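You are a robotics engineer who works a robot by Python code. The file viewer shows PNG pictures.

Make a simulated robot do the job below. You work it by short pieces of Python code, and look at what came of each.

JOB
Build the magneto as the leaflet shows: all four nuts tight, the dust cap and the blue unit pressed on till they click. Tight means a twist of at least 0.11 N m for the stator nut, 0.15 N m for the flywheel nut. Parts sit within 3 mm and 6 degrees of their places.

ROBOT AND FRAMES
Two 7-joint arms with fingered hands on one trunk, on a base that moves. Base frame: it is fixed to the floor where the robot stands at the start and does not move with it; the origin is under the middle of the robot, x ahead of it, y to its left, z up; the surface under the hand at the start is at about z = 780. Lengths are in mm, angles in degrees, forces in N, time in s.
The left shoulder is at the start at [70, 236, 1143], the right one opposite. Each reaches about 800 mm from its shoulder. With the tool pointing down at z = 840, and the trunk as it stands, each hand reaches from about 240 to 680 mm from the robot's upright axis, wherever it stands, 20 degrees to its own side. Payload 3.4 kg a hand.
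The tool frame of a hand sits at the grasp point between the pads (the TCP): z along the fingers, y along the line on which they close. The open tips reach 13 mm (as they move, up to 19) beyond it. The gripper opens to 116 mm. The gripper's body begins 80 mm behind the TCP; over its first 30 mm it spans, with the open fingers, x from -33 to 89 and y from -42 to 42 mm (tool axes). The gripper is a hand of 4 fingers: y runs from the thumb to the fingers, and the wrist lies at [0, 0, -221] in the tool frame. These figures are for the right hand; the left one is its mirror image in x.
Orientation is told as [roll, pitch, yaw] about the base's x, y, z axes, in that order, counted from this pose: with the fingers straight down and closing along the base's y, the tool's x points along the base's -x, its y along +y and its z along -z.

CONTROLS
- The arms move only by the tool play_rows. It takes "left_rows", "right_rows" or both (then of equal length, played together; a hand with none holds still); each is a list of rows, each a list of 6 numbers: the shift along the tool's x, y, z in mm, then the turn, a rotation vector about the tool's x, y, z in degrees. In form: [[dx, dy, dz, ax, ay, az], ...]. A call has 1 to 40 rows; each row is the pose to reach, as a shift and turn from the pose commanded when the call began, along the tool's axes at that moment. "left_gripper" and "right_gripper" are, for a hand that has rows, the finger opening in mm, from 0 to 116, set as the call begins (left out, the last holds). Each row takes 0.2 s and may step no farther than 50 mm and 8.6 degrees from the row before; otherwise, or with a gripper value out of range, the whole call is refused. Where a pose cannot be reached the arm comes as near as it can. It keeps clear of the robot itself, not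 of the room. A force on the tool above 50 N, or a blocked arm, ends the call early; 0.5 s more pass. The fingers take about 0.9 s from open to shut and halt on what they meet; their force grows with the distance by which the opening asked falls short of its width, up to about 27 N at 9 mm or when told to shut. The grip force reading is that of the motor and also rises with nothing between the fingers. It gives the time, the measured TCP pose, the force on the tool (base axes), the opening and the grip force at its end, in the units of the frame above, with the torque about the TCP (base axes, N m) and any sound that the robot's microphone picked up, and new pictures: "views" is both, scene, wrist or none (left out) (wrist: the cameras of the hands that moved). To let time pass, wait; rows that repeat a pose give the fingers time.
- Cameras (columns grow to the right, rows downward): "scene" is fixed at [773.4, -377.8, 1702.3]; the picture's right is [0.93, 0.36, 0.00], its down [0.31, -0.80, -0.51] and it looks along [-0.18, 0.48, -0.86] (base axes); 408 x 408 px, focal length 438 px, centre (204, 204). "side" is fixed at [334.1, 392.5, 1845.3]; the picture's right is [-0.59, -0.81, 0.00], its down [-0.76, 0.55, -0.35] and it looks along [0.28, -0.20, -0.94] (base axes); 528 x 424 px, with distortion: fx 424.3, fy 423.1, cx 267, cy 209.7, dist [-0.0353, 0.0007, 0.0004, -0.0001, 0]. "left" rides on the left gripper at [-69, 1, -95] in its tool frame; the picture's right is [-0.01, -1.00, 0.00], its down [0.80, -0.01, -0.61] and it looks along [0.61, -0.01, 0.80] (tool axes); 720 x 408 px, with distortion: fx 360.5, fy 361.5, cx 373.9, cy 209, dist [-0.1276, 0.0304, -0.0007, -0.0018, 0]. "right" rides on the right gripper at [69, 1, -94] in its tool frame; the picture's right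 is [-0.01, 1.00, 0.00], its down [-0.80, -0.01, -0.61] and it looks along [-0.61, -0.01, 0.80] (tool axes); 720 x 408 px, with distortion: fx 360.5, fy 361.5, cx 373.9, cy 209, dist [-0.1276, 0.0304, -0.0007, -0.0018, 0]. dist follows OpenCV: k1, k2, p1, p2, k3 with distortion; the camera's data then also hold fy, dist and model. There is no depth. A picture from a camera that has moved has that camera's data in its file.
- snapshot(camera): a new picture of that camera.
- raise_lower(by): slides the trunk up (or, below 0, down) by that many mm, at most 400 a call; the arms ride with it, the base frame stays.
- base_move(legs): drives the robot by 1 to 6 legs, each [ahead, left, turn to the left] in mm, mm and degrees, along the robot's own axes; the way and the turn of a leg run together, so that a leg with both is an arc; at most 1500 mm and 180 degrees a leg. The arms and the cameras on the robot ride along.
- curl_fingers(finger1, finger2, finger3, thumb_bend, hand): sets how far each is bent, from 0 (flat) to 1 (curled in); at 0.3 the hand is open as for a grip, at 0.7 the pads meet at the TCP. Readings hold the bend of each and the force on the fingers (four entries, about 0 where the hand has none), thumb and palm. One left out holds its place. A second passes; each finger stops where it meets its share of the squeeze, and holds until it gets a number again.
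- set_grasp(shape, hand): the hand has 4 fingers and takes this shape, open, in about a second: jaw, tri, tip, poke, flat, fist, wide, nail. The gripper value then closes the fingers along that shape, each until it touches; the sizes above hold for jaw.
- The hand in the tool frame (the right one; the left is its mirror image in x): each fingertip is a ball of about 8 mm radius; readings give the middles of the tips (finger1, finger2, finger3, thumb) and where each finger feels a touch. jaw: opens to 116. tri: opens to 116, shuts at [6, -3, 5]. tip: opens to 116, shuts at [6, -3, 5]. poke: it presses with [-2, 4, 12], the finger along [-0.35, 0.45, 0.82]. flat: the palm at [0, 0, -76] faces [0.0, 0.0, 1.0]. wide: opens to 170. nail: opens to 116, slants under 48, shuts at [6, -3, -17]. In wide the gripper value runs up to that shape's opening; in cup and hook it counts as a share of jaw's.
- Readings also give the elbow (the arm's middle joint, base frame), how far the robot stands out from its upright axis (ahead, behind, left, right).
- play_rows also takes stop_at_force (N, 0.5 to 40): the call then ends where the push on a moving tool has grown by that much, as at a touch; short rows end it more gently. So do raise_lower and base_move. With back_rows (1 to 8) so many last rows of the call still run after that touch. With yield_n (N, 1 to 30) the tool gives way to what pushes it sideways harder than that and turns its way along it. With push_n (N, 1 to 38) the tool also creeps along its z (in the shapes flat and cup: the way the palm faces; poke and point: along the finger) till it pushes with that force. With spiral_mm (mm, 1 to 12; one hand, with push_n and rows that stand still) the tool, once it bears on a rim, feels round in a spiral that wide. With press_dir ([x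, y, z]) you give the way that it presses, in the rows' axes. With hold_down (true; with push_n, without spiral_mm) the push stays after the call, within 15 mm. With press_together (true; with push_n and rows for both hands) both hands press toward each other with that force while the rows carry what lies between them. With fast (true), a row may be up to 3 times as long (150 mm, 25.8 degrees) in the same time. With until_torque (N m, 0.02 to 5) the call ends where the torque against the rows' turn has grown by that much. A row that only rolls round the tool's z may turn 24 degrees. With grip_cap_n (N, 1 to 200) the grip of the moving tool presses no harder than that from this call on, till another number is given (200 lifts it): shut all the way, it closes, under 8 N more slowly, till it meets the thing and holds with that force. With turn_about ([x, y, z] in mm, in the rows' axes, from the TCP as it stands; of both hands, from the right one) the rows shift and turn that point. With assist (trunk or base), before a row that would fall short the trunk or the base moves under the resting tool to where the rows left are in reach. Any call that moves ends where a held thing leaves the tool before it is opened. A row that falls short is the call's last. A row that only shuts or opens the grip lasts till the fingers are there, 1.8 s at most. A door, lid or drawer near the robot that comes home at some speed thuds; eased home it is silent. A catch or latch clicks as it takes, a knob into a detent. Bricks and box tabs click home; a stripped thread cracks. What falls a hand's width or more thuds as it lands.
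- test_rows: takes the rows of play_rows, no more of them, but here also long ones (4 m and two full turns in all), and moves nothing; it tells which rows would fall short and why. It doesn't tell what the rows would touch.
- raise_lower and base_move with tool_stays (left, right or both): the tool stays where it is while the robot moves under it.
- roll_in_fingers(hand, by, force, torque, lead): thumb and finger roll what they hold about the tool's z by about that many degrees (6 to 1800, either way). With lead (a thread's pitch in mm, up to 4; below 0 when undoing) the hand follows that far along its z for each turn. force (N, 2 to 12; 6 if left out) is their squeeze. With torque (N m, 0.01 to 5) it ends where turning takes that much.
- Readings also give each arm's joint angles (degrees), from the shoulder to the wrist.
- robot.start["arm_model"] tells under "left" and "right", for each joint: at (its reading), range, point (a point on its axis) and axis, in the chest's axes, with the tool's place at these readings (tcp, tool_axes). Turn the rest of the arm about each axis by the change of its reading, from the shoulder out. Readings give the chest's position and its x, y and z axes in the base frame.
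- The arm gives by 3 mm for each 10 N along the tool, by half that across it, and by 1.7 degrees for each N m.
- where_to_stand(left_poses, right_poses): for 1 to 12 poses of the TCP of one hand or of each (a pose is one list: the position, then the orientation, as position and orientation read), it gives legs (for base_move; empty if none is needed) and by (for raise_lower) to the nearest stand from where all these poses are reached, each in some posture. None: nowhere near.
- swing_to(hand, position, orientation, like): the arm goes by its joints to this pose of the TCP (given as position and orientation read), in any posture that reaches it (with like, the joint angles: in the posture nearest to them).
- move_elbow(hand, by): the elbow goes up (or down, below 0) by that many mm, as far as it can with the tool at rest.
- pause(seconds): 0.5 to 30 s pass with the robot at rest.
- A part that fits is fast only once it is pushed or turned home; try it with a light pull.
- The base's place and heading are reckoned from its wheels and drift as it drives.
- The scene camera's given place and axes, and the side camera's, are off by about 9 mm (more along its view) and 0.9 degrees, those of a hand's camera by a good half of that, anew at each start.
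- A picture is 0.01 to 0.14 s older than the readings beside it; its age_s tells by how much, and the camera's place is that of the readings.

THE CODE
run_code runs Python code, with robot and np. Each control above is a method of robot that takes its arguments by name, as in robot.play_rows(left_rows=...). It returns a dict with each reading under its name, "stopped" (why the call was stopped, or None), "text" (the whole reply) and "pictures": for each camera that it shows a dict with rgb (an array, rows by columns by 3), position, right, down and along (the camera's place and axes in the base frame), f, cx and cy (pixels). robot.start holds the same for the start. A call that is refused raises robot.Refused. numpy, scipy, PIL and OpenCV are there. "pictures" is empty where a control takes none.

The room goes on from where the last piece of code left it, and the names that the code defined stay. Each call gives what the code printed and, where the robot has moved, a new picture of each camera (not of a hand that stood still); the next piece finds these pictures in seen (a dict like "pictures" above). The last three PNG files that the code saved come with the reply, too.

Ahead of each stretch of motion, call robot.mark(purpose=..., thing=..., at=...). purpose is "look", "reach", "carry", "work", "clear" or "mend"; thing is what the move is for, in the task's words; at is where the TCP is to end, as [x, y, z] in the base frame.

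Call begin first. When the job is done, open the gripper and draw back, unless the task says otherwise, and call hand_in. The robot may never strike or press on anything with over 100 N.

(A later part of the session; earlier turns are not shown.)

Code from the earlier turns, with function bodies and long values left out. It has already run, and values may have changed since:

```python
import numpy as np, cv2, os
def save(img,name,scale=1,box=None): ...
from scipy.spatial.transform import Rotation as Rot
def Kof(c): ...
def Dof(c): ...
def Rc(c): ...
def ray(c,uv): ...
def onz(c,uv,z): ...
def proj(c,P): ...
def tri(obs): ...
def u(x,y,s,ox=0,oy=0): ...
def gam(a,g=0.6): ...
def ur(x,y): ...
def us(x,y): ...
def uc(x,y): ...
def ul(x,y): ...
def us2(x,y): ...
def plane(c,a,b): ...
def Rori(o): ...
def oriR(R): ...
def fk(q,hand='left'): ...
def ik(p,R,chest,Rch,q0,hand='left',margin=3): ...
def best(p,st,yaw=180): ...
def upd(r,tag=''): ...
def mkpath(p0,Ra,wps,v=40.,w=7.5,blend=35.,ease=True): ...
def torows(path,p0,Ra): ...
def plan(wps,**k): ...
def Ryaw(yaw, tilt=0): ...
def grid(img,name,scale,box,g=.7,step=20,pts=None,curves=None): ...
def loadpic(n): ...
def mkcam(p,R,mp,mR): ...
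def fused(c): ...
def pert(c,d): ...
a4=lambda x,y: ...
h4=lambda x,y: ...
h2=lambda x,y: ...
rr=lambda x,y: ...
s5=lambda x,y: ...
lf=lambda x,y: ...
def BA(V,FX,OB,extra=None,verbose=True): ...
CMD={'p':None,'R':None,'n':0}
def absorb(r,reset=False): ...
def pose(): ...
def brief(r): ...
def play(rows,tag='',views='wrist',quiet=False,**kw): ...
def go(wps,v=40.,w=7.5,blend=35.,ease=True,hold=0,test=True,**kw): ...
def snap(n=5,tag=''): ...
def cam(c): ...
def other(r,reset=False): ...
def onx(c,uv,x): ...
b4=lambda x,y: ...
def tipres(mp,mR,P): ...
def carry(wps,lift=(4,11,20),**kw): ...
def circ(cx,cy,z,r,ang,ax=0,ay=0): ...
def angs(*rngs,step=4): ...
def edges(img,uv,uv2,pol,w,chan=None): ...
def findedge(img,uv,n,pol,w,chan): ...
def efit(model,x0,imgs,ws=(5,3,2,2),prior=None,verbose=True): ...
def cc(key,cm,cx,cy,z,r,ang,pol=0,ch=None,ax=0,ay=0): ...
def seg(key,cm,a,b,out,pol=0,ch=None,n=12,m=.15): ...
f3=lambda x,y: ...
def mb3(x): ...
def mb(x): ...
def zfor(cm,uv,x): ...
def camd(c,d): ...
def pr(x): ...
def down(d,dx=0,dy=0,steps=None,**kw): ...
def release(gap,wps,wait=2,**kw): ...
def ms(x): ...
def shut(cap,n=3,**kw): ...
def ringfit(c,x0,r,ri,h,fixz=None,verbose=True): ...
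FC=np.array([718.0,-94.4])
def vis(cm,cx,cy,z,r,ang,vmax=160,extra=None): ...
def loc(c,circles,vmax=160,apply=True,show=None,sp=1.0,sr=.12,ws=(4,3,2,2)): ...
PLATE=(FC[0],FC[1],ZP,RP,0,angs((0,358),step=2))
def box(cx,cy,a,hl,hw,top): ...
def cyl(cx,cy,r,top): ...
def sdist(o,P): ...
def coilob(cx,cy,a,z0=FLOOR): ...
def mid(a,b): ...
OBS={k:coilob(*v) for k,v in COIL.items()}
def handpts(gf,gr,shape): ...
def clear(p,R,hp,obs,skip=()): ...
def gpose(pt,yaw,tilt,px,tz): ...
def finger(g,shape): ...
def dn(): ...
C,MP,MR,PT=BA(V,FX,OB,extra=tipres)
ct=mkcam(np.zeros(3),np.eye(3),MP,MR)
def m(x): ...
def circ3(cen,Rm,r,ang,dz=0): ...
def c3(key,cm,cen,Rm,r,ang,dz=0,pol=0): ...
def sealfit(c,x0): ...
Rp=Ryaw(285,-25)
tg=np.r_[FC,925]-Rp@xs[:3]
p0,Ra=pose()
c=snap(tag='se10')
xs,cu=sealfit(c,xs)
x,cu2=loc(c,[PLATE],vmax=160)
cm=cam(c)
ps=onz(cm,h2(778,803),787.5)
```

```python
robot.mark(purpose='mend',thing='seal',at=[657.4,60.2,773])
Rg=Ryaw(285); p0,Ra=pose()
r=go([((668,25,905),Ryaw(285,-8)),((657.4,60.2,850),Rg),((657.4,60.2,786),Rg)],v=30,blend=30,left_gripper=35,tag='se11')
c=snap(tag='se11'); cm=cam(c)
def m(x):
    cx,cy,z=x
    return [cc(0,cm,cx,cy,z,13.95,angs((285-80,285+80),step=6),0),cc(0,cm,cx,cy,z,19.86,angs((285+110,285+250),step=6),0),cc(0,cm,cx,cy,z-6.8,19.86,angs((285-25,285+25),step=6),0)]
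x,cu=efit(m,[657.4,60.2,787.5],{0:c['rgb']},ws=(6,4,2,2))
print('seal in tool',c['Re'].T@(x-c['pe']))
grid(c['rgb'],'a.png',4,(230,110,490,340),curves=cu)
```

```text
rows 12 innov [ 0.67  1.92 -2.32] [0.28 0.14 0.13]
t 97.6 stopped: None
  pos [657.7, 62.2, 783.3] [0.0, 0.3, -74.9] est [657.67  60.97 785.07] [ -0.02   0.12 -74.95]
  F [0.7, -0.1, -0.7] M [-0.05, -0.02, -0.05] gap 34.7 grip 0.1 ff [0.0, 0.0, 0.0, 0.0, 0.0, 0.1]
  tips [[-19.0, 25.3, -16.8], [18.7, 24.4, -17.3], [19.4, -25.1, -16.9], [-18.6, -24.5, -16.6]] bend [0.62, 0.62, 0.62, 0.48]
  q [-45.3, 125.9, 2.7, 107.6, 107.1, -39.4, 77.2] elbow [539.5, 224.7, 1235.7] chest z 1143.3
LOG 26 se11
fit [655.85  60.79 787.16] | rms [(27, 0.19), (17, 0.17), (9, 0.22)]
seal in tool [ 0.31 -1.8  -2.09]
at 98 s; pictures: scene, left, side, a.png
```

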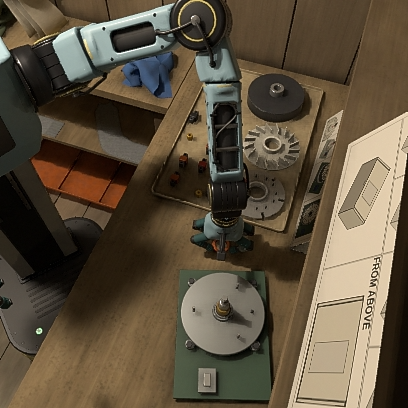

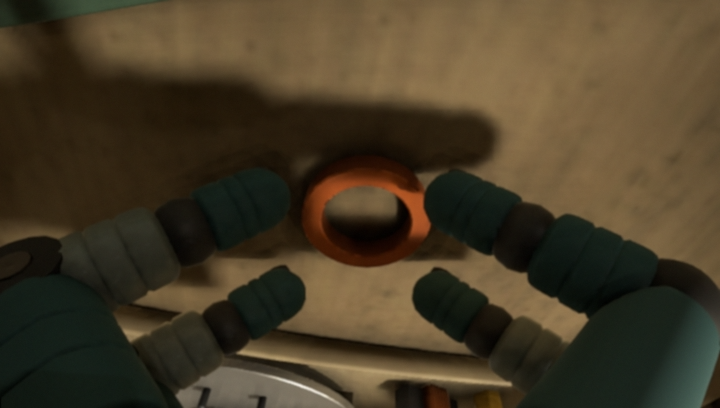

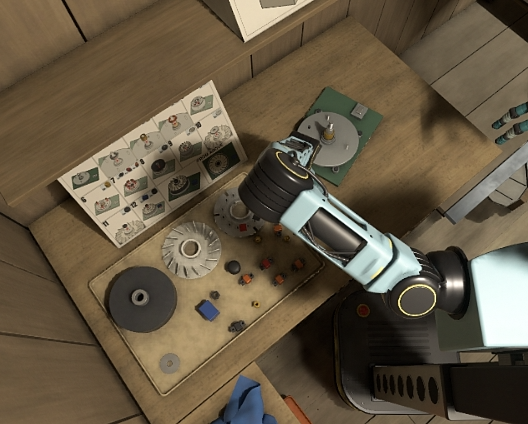

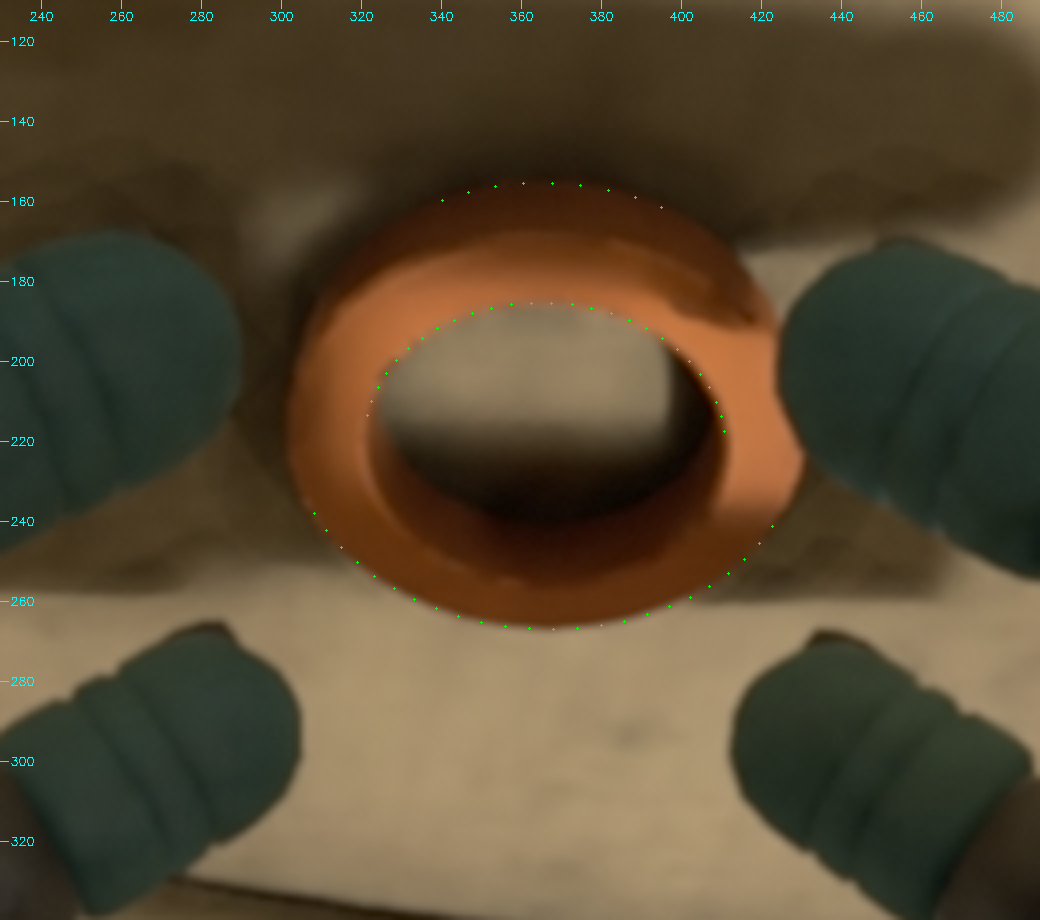

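```python
r=play([[.3,-1.8,z,0,0,0] for z in (2,5,8,10,11,11,11,11)],push_n=5,tag='se12',views='none')
assert r['left_mean force'][2]>2
r=play([[0,0,0,0,0,0]]*5,push_n=6,left_gripper=0,grip_cap_n=10,tag='se13',views='none')
r=play([[0,0,-z,0,0,0] for z in (3,8,14,20,20,20)],tag='se14')
c=snap(tag='se14')
grid(c['rgb'],'a.png',4,(230,140,490,340))
```

```text
rows 8 innov [-0.04  2.49 -1.47] [-0.01 -0.03  0.05]
t 99.5 stopped: None
  pos [655.8, 63.3, 772.6] [0.0, 0.1, -74.9] est [655.8  63.3 772.6] [ -0.    0.1 -74.9]
  F [-0.3, 0.8, 5.6] M [-0.04, 0.04, -0.01] gap 33.6 grip 0.1 ff [1.2, 1.2, 1.5, 0.0, 2.2, 0.1]
  tips [[-19.0, 25.3, -16.8], [18.7, 24.4, -17.3], [19.4, -25.1, -16.9], [-18.6, -24.5, -16.6]] bend [0.62, 0.62, 0.62, 0.48]
  q [-48.4, 126.1, 3.8, 106.7, 106.1, -37.5, 78.1] elbow [541.3, 221.0, 1231.3] chest z 1142.9
  * left_mean force [0.09, 1.19, 7.13]
  * left_touch [[-19.2, 24.2, -8.0], [17.7, 24.5, -8.4], [18.0, -22.9, -7.6], [-21.1, -23.2, -8.2]]
  * right_mean force [0.03, -0.02, -0.15]
rows 5 innov [-1.4 -2.2 -1.8] [ 0.1   0.03 -0.  ]
t 101.0 stopped: None
  pos [654.4, 61.1, 770.8] [0.0, 0.2, -74.9] est [654.4  61.1 770.8] [  0.    0.2 -74.9]
  F [0.3, -1.4, 2.7] M [-0.04, 0.01, -0.04] gap 19.8 grip 9.5 ff [7.5, 6.5, 6.8, 0.0, 7.1, 0.0]
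  tips [[-19.1, 17.6, -19.3], [19.0, 15.9, -18.3], [19.0, -17.2, -18.8], [-19.2, -16.9, -19.4]] bend [0.7, 0.7, 0.7, 0.48]
  q [-48.7, 126.2, 3.9, 106.6, 106.0, -37.3, 78.2] elbow [541.5, 217.5, 1230.9] chest z 1143.0
  * left_mean force [0.06, -0.33, 4.02]
  * left_touch [[-14.8, 13.0, -16.6], [15.4, 12.7, -17.0], [15.0, -13.1, -17.2], [-15.4, -12.7, -17.2]]
  * right_mean force [0.1, 0.12, 0.03]
rows 6 innov [ 2.    0.84 -1.91] [0.02 0.04 0.01]
t 102.3 stopped: None
  pos [656.5, 61.6, 789.0] [0.0, 0.2, -74.9] est [655.75  61.59 789.52] [ -0.02   0.22 -74.89]
  F [-0.1, 0.6, -0.7] M [0.0, 0.0, 0.0] gap 19.8 grip 10.0 ff [6.5, 5.7, 6.4, 0.0, 5.6, 0.1]
  tips [[-19.7, 15.4, -18.9], [19.8, 16.6, -17.8], [19.0, -17.2, -18.8], [-19.2, -16.9, -19.4]] bend [0.7, 0.7, 0.7, 0.48]
  q [-43.8, 125.4, 2.3, 108.5, 106.6, -40.0, 77.7] elbow [534.0, 225.7, 1239.2] chest z 1143.0
  * left_mean force [-0.37, -0.15, 0.45]
  * left_touch [[-14.0, 11.6, -17.6], [15.2, 13.4, -17.3], [15.0, -13.0, -16.8], [-15.1, -12.9, -16.7]]
  * right_mean force [0.45, -0.08, -0.06]
LOG 27 se14
at 102 s; pictures: scene, left, side, a.png
```

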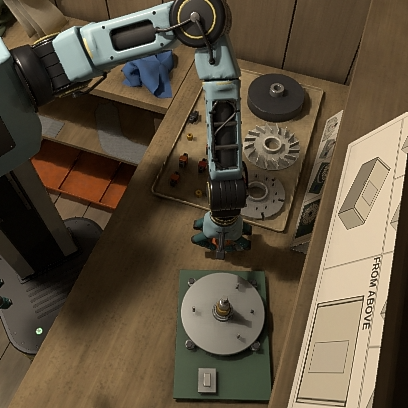

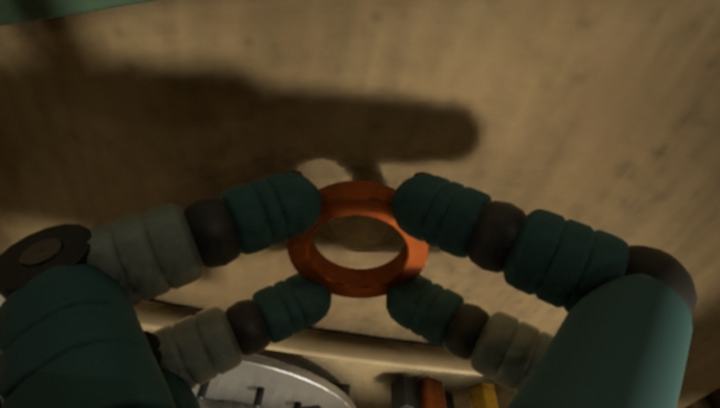

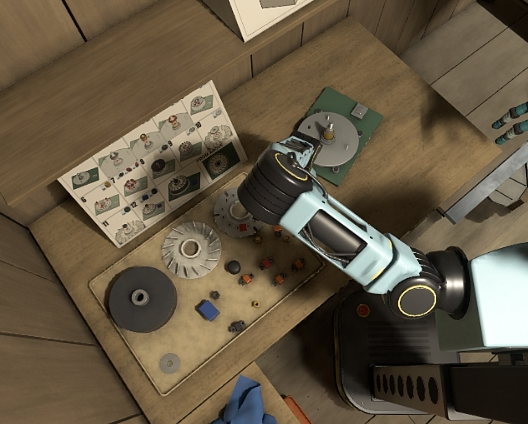

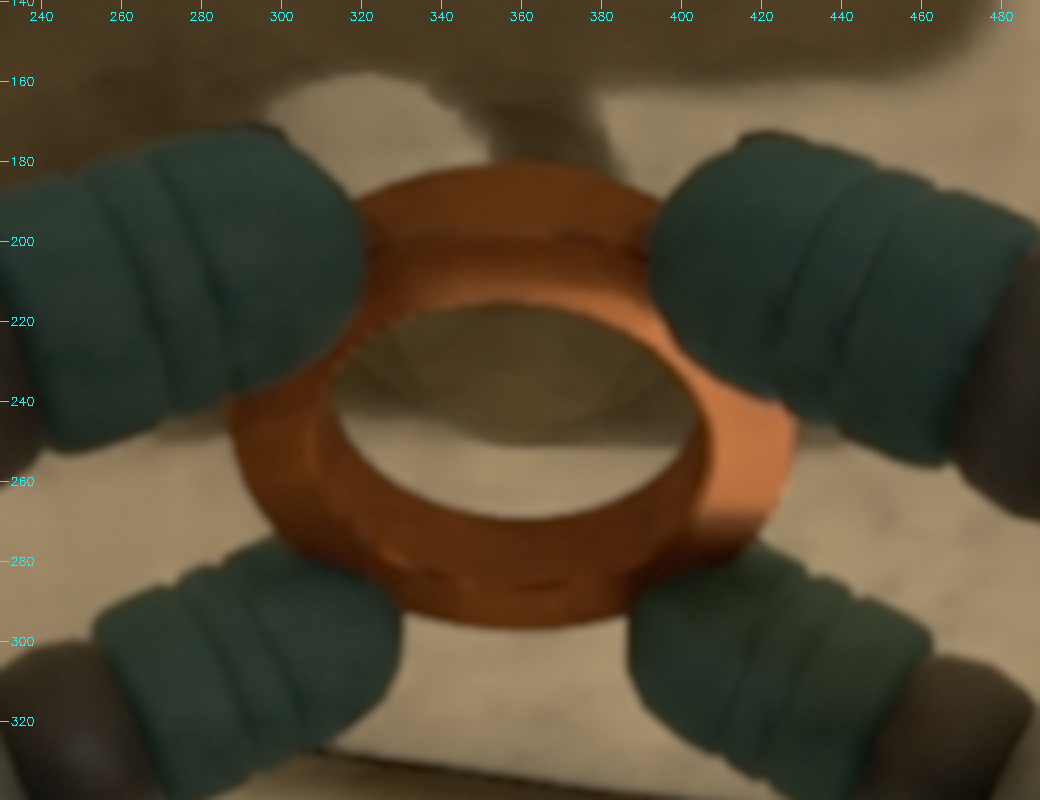

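```python
def sealfit2(c,x0):
    def m(x):
        Rm=Rot.from_euler('yx',x[3:5],degrees=True).as_matrix()
        return [c3(0,ct,x[:3],Rm,13.95,angs((125,235),step=6)),c3(0,ct,x[:3],Rm,19.86,angs((-25,25),(75,95),(265,285),step=5)),c3(0,ct,x[:3],Rm,19.86,angs((155,205),step=6),6.8)]
    return efit(m,x0,{0:c['rgb']},ws=(3,2,2),prior=lambda x:x[3:]/2)
xs,cu=sealfit2(c,[0,0,-16,0,0])
Rp=Ryaw(285); tg=np.r_[FC,0]-Rp@[xs[0],xs[1],0]
robot.mark(purpose='carry',thing='seal',at=[tg[0],tg[1],822])
p0,_=pose()
r=go([((p0[0]+3,p0[1]-8,880),Rp),((700,-50,912),Rp),((tg[0],tg[1],912),Rp),((tg[0],tg[1],885),Rp),((tg[0],tg[1],848),Rp)],v=28,blend=22,tag='se15')
c=snap(tag='se15')
xs,cu=sealfit2(c,xs)
x,cu2=loc(c,[PLATE],vmax=160)
print(pose()[0]+pose()[1]@xs[:3])
grid(c['rgb'],'a.png',2,(0,0,720,408),curves=cu+cu2)
```

```text
fit [  0.48   0.19 -15.33  -0.67   0.12] | rms [(17, 0.19), (21, 0.13), (6, 0.35)]
rows 14 innov [-0.41  1.05  0.96] [ 0.1  -0.01  0.08]
t 105.5 stopped: None
  pos [718.2, -93.7, 849.3] [0.0, 0.1, -74.9] est [717.77 -94.49 848.38] [  0.02   0.04 -74.97]
  F [0.2, 0.1, 0.1] M [0.0, 0.0, 0.01] gap 19.4 grip 10.1 ff [6.6, 4.5, 6.7, 0.0, 4.9, 0.1]
  tips [[-19.7, 15.4, -18.9], [19.5, 16.2, -18.7], [19.4, -16.2, -19.3], [-19.2, -16.9, -19.4]] bend [0.71, 0.71, 0.7, 0.48]
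  q [-62.3, 144.2, 30.6, 81.1, 124.3, -55.9, 74.2] elbow [558.4, 116.1, 1229.5] chest z 1142.5
  * left_touch [[-15.1, 12.1, -16.3], [13.9, 12.0, -15.7], [15.2, -12.9, -15.0], [-15.0, -12.9, -15.7]]
LOG 28 se15
fit [  0.31   0.19 -14.54  -2.21   0.25] | rms [(19, 0.23), (12, 0.19), (8, 0.5)]
fit [-0.18 -2.92  0.79  0.02 -0.54 -0.  ] | rms [(39, 0.18)]
[717.56 -97.08 863.7 ]
at 106 s; pictures: scene, left, side, a.png
```

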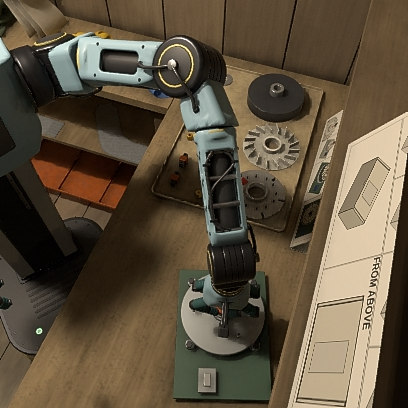

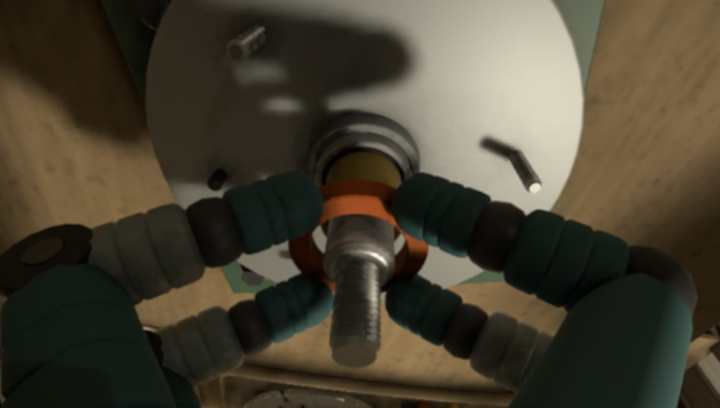

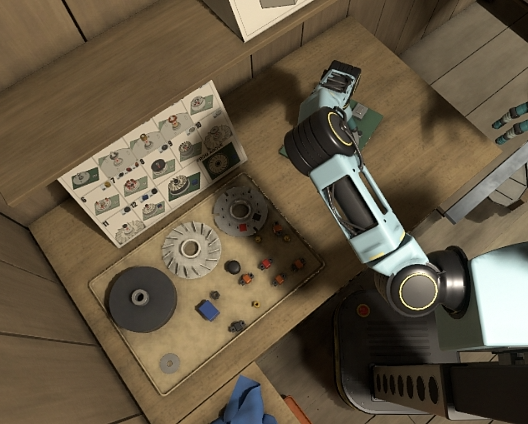

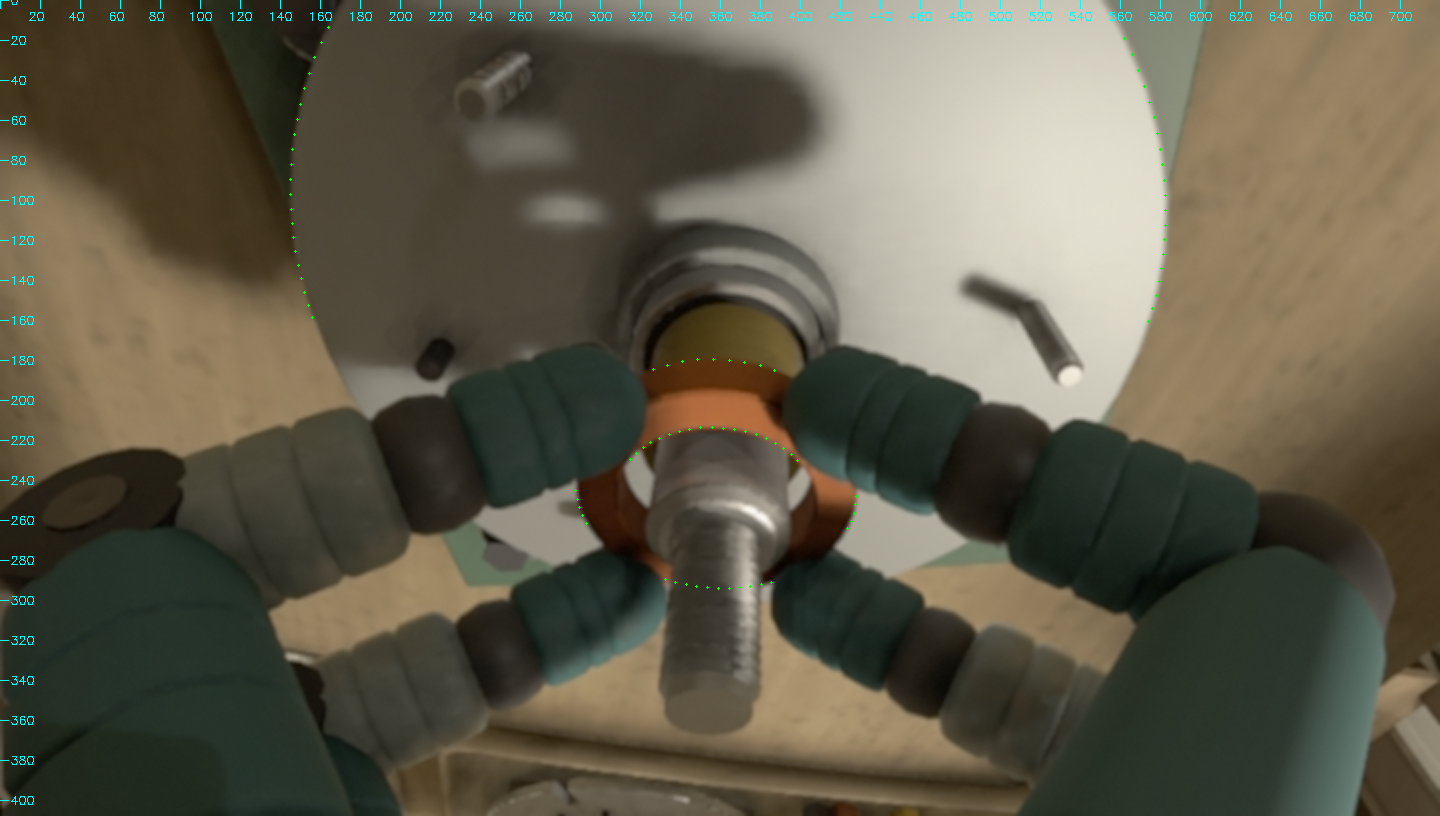

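```python
def unloc(c,x):
    c['pe']=c['pe']-x[:3]; c['Re']=Rot.from_rotvec(-np.radians(x[3:])).as_matrix()@c['Re']; CMD['p']=c['pe'].copy(); CMD['R']=c['Re'].copy()
unloc(c,x)
cm=cam(c); ap=vis(cm,*PLATE[:4],PLATE[5],160)
def m(x):
    a_=camd(c,x); return [cc(0,a_,*PLATE[:4],ap,0),cc(0,a_,*FC,826.7,13.1,angs((285-45,285+45),step=6),0),cc(0,a_,*FC,895.3,4.82,angs((105-80,105+80),step=10),0)]
x,cu=efit(m,np.zeros(6),{0:c['rgb']},ws=(6,4,2,2),prior=lambda x:np.r_[x[:3]/1.,x[3:]/.1]*.6)
grid(c['rgb'],'a.png',4,(230,100,490,380),curves=cu)
print(c['pe']+x[:3]+c['Re']@xs[:3])
```

```text
fit [ 0.95 -2.21  1.06  0.    0.32 -0.02] | rms [(37, 0.27), (16, 0.5), (17, 0.24)]
[718.82 -96.37 863.98]
at 106 s; pictures: a.png
```

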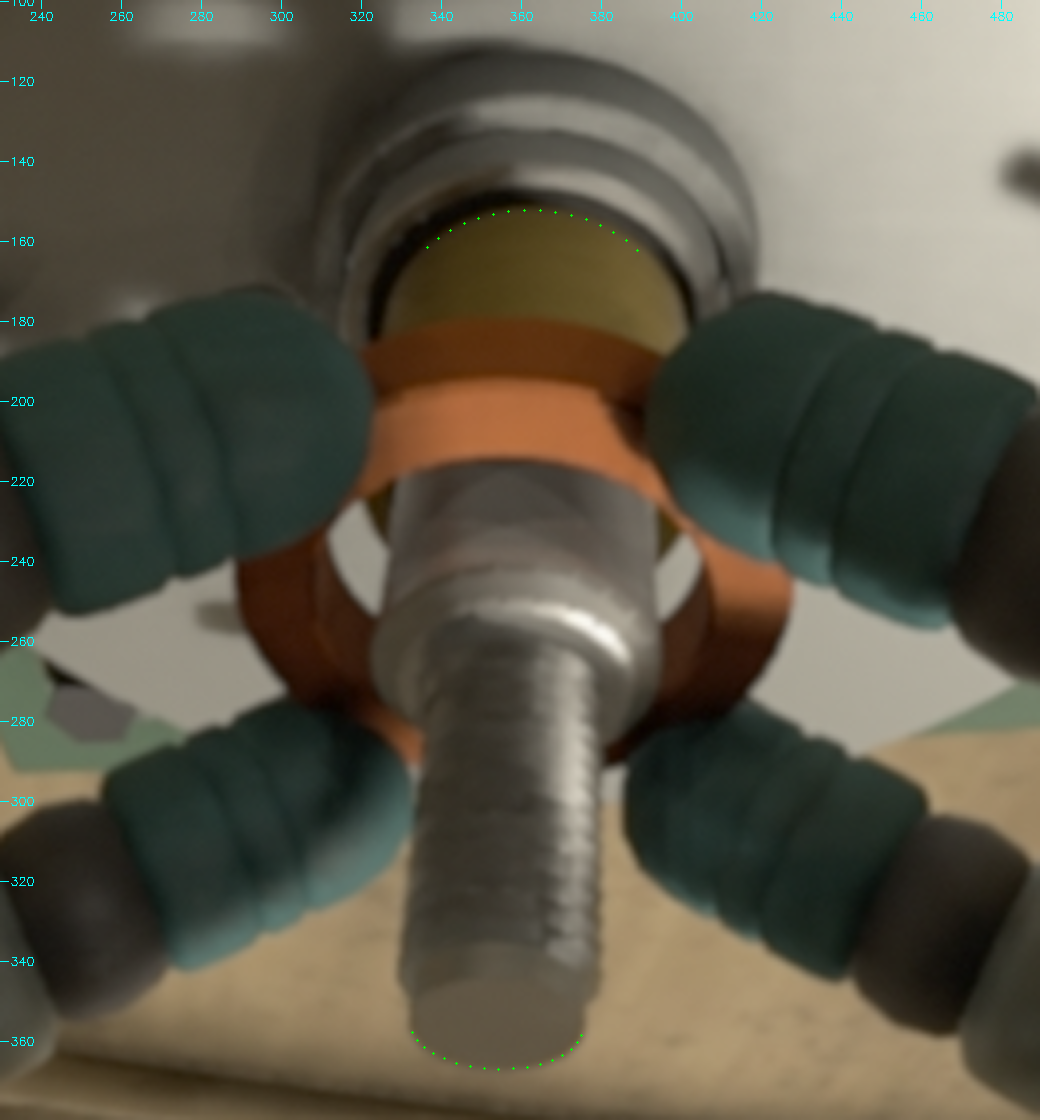

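```python
c['pe']=c['pe']+x[:3]; CMD['p']=c['pe'].copy()
r=down(28,dx=-.7,dy=1.7,steps=[1.5,2.5,2.5,2.5,3,4],stop_at_force=3,tag='se16')
c=snap(tag='se16')
grid(c['rgb'],'a.png',4,(230,130,490,380))
```

```text
rows 9 innov [-0.36  1.72 21.06] [-0.03 -0.05  0.05]
t 107.1 stopped: stopped in row 6 (left hand): the force on the tool changed by as much as was asked; the commanded pose now lies on the row's line, as far along as the tool got
  pos [716.7, -93.3, 843.1] [0.1, 0.0, -74.9] est [717.65 -93.29 842.5 ] [  0.06  -0.01 -74.91]
  F [-0.2, 0.1, 0.9] M [0.03, -0.02, -0.03] gap 19.5 grip 9.9 ff [7.7, 5.0, 7.7, 0.0, 6.0, 0.1]
  tips [[-19.7, 15.4, -18.9], [19.5, 16.2, -18.7], [19.4, -16.2, -19.3], [-19.2, -16.9, -19.4]] bend [0.7, 0.71, 0.7, 0.48]
  q [-62.9, 144.0, 30.3, 81.4, 123.8, -55.0, 74.4] elbow [561.7, 120.1, 1224.0] chest z 1143.1
  * left_touch [[-14.5, 11.8, -15.7], [14.7, 11.7, -15.6], [14.7, -13.2, -14.0], [-13.7, -13.2, -16.3]]
  * stopped in row 6 (left hand) the force on the tool changed by as much as was asked; the commanded pose now lies on the row's line, as far along as the tool got
LOG 29 se16
at 107 s; pictures: scene, left, side, a.png
```

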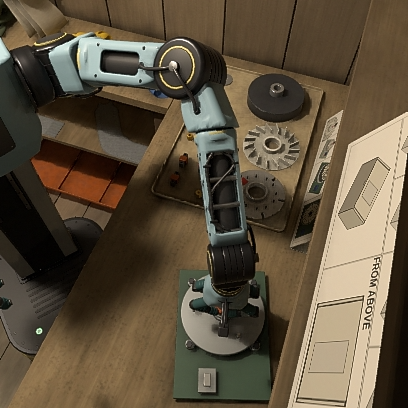

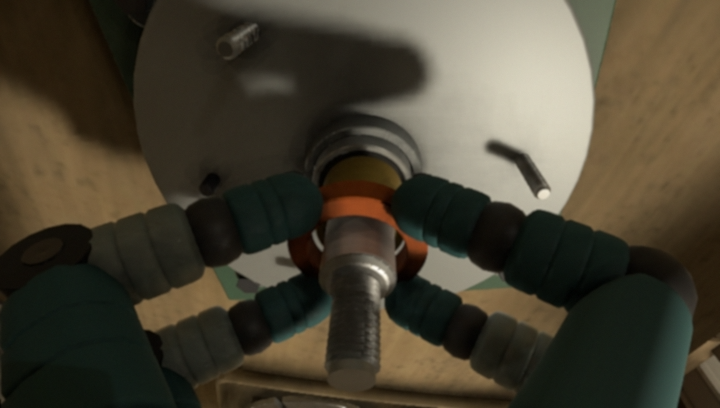

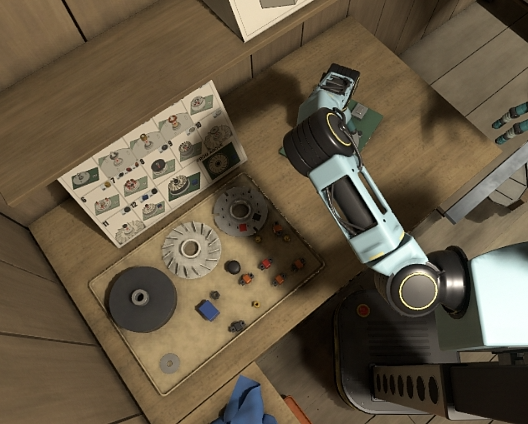

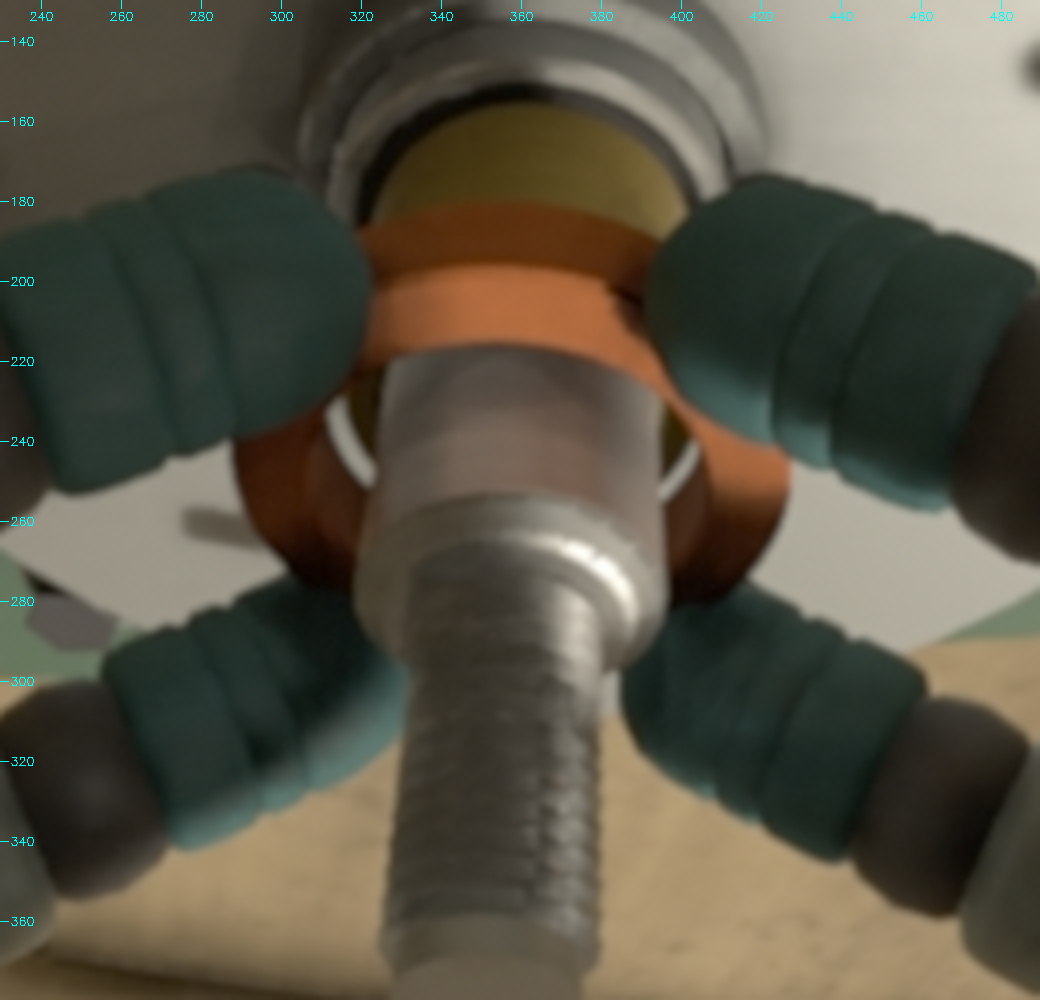

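```python
d=pose()[1]@[-1.3,0,0]
r=down(21.5,dx=d[0],dy=d[1],steps=[0.01,1,1.5,2,2.5,3,4],stop_at_force=4,tag='se17')
c=snap(tag='se17')
grid(c['rgb'],'a.png',4,(230,130,490,380))
```

```text
rows 9 innov [-0.33  1.53  1.02] [ 0.03 -0.02  0.02]
t 109.3 stopped: None
  pos [717.2, -92.9, 822.2] [0.1, 0.0, -74.9] est [717.83 -93.78 821.5 ] [  0.07   0.01 -74.9 ]
  F [-0.2, -0.2, 1.4] M [0.02, -0.02, 0.02] gap 19.4 grip 10.3 ff [7.3, 6.2, 8.2, 0.0, 5.9, 0.0]
  tips [[-19.7, 15.4, -18.9], [18.8, 15.4, -19.8], [19.4, -16.2, -19.3], [-19.2, -16.9, -19.4]] bend [0.7, 0.71, 0.7, 0.48]
  q [-66.3, 144.9, 30.6, 79.6, 123.6, -53.0, 74.2] elbow [562.7, 112.4, 1214.2] chest z 1143.2
  * left_touch [[-15.0, 12.4, -15.2], [15.4, 11.8, -13.0], [14.0, -12.6, -13.3], [-13.5, -13.2, -15.6]]
LOG 30 se17
at 109 s; pictures: scene, left, side, a.png
```

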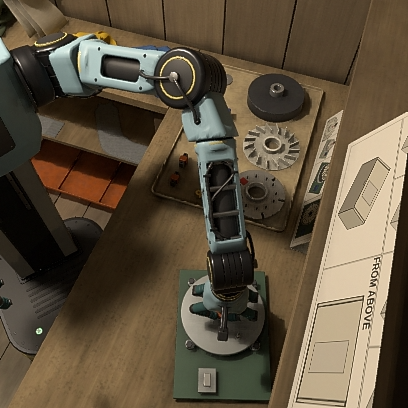

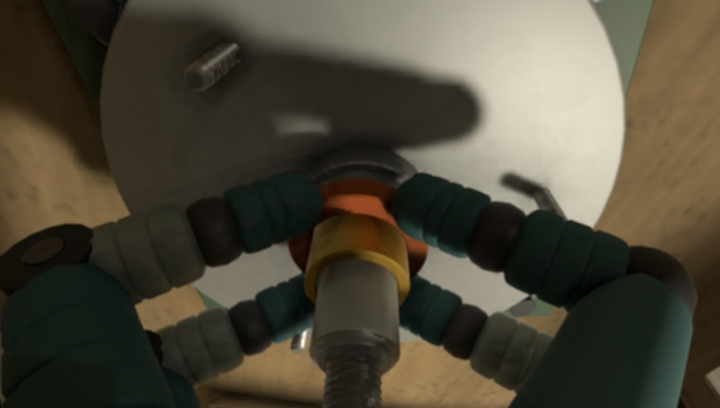

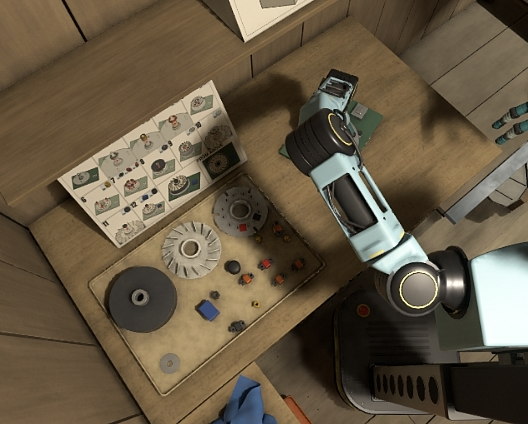

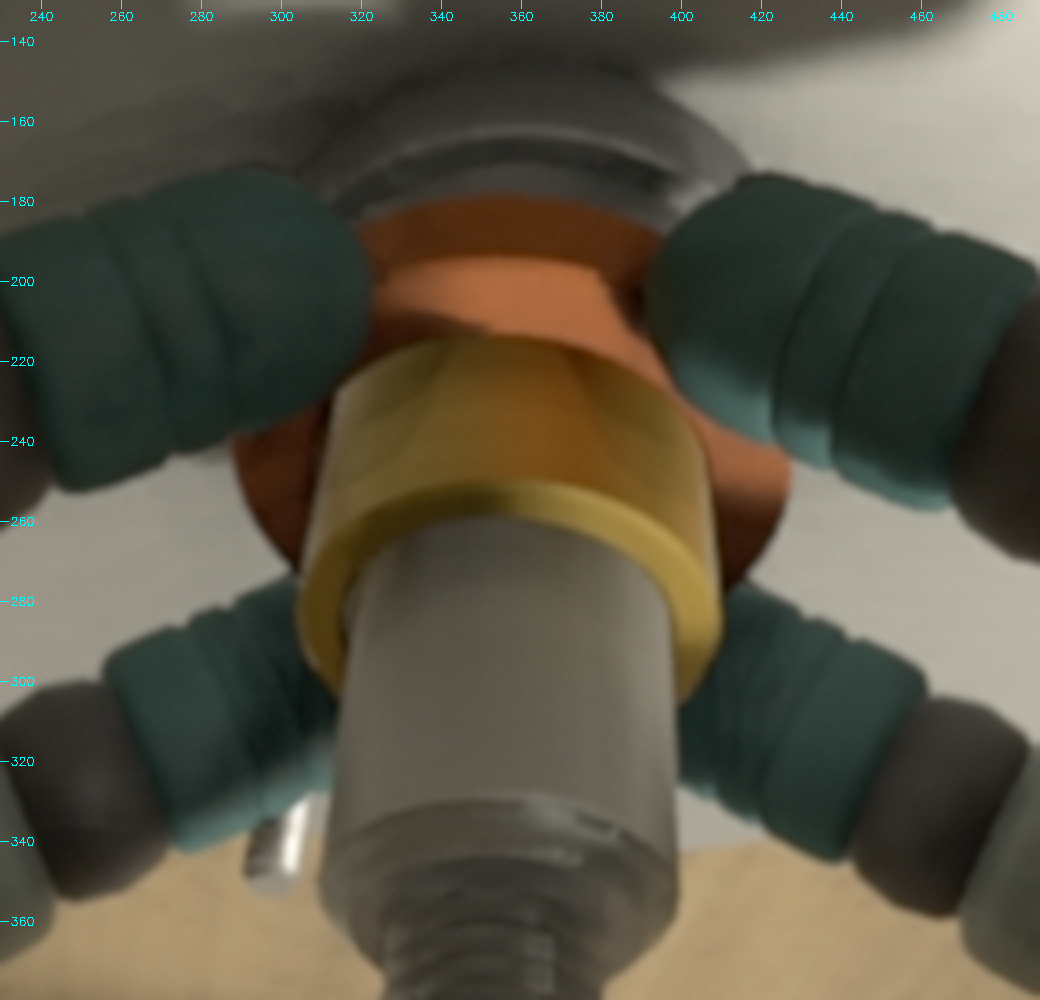

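```python
robot.mark(purpose='clear',thing='seal',at=[718,-94,918])
r=release(38,[(pose()[0]+[0,0,96],pose()[1])],v=30,tag='se18',grip_cap_n=200)
c=snap(tag='se18')
grid(c['rgb'],'a.png',4,(230,30,490,230))
sl=onz(C['A0'],a4(735,460),792); print(sl,np.degrees(np.arctan2(sl[1]-221.5,sl[0]-690.1)))
robot.mark(purpose='reach',thing='stator plate',at=[690,221.5,805])
other(robot.set_grasp(shape='jaw',hand='left'))
r=go([((700,100,925),Ryaw(272)),((690,205,890),Ryaw(261))],blend=50,left_gripper=90,tag='st1')
c=snap(tag='st1')
grid(c['rgb'],'b.png',3.5,(180,0,560,300))
```

```text
rows 8 innov [ 1.43 -0.19 -1.26] [-0.11  0.01 -0.01]
t 112.1 stopped: None
  pos [719.6, -94.1, 916.6] [0.1, -0.2, -74.9] est [718.3  -93.84 917.08] [  0.06  -0.03 -74.91]
  F [-0.2, -0.1, 0.9] M [0.0, 0.01, 0.01] gap 37.1 grip 0.0 ff [0.1, 0.1, 0.1, 0.1, 0.0, 0.0]
  tips [[-19.5, 25.6, -15.8], [19.0, 25.7, -17.5], [18.3, -26.8, -15.2], [-19.7, -25.9, -17.2]] bend [0.61, 0.61, 0.61, 0.48]
  q [-55.1, 140.8, 34.2, 83.1, 123.1, -65.1, 74.8] elbow [549.8, 139.9, 1253.7] chest z 1144.3
LOG 31 se18
[627.07 221.44 792.  ] -179.9480894319555
t 113.0 stopped: None
  pos [719.7, -94.2, 916.4] [0.1, -0.1, -74.9] est [718.3  -93.84 917.08] [  0.06  -0.03 -74.91]
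  F [-1.3, -0.2, -0.4] M [-0.01, 0.01, 0.04] gap 114.4 grip 0.1 ff [0.0, 0.1, 0.0, 0.0, 0.0, 0.0]
  tips [[-19.0, 63.3, 5.1], [19.7, 65.0, 4.9], [18.4, -64.9, 4.5], [-19.6, -63.9, 4.6]] bend [0.31, 0.31, 0.31, 0.3]
  q [-55.1, 140.9, 34.2, 83.1, 123.1, -65.1, 74.8] elbow [549.7, 141.0, 1250.9] chest z 1144.3
rows 10 innov [-0.61  0.94 -2.13] [-0.16 -0.17 -0.14]
t 115.7 stopped: None
  pos [689.5, 206.4, 887.3] [0.2, -0.2, -99.1] est [689.76 205.38 889.15] [  0.08  -0.05 -99.05]
  F [0.3, -0.9, -0.1] M [0.02, 0.02, 0.02] gap 90.3 grip 0.1 ff [0.1, 0.1, 0.0, 0.0, 0.1, 0.1]
  tips [[-19.7, 53.5, 5.1], [19.3, 52.7, 4.6], [18.8, -52.9, 6.0], [-19.3, -52.6, 5.4]] bend [0.39, 0.39, 0.39, 0.39]
  q [18.9, 114.1, -43.2, 105.3, 108.1, -63.3, 25.5] elbow [442.3, 343.3, 1240.3] chest z 1140.7
LOG 32 st1
at 116 s; pictures: scene, left, side, a.png, b.png
```

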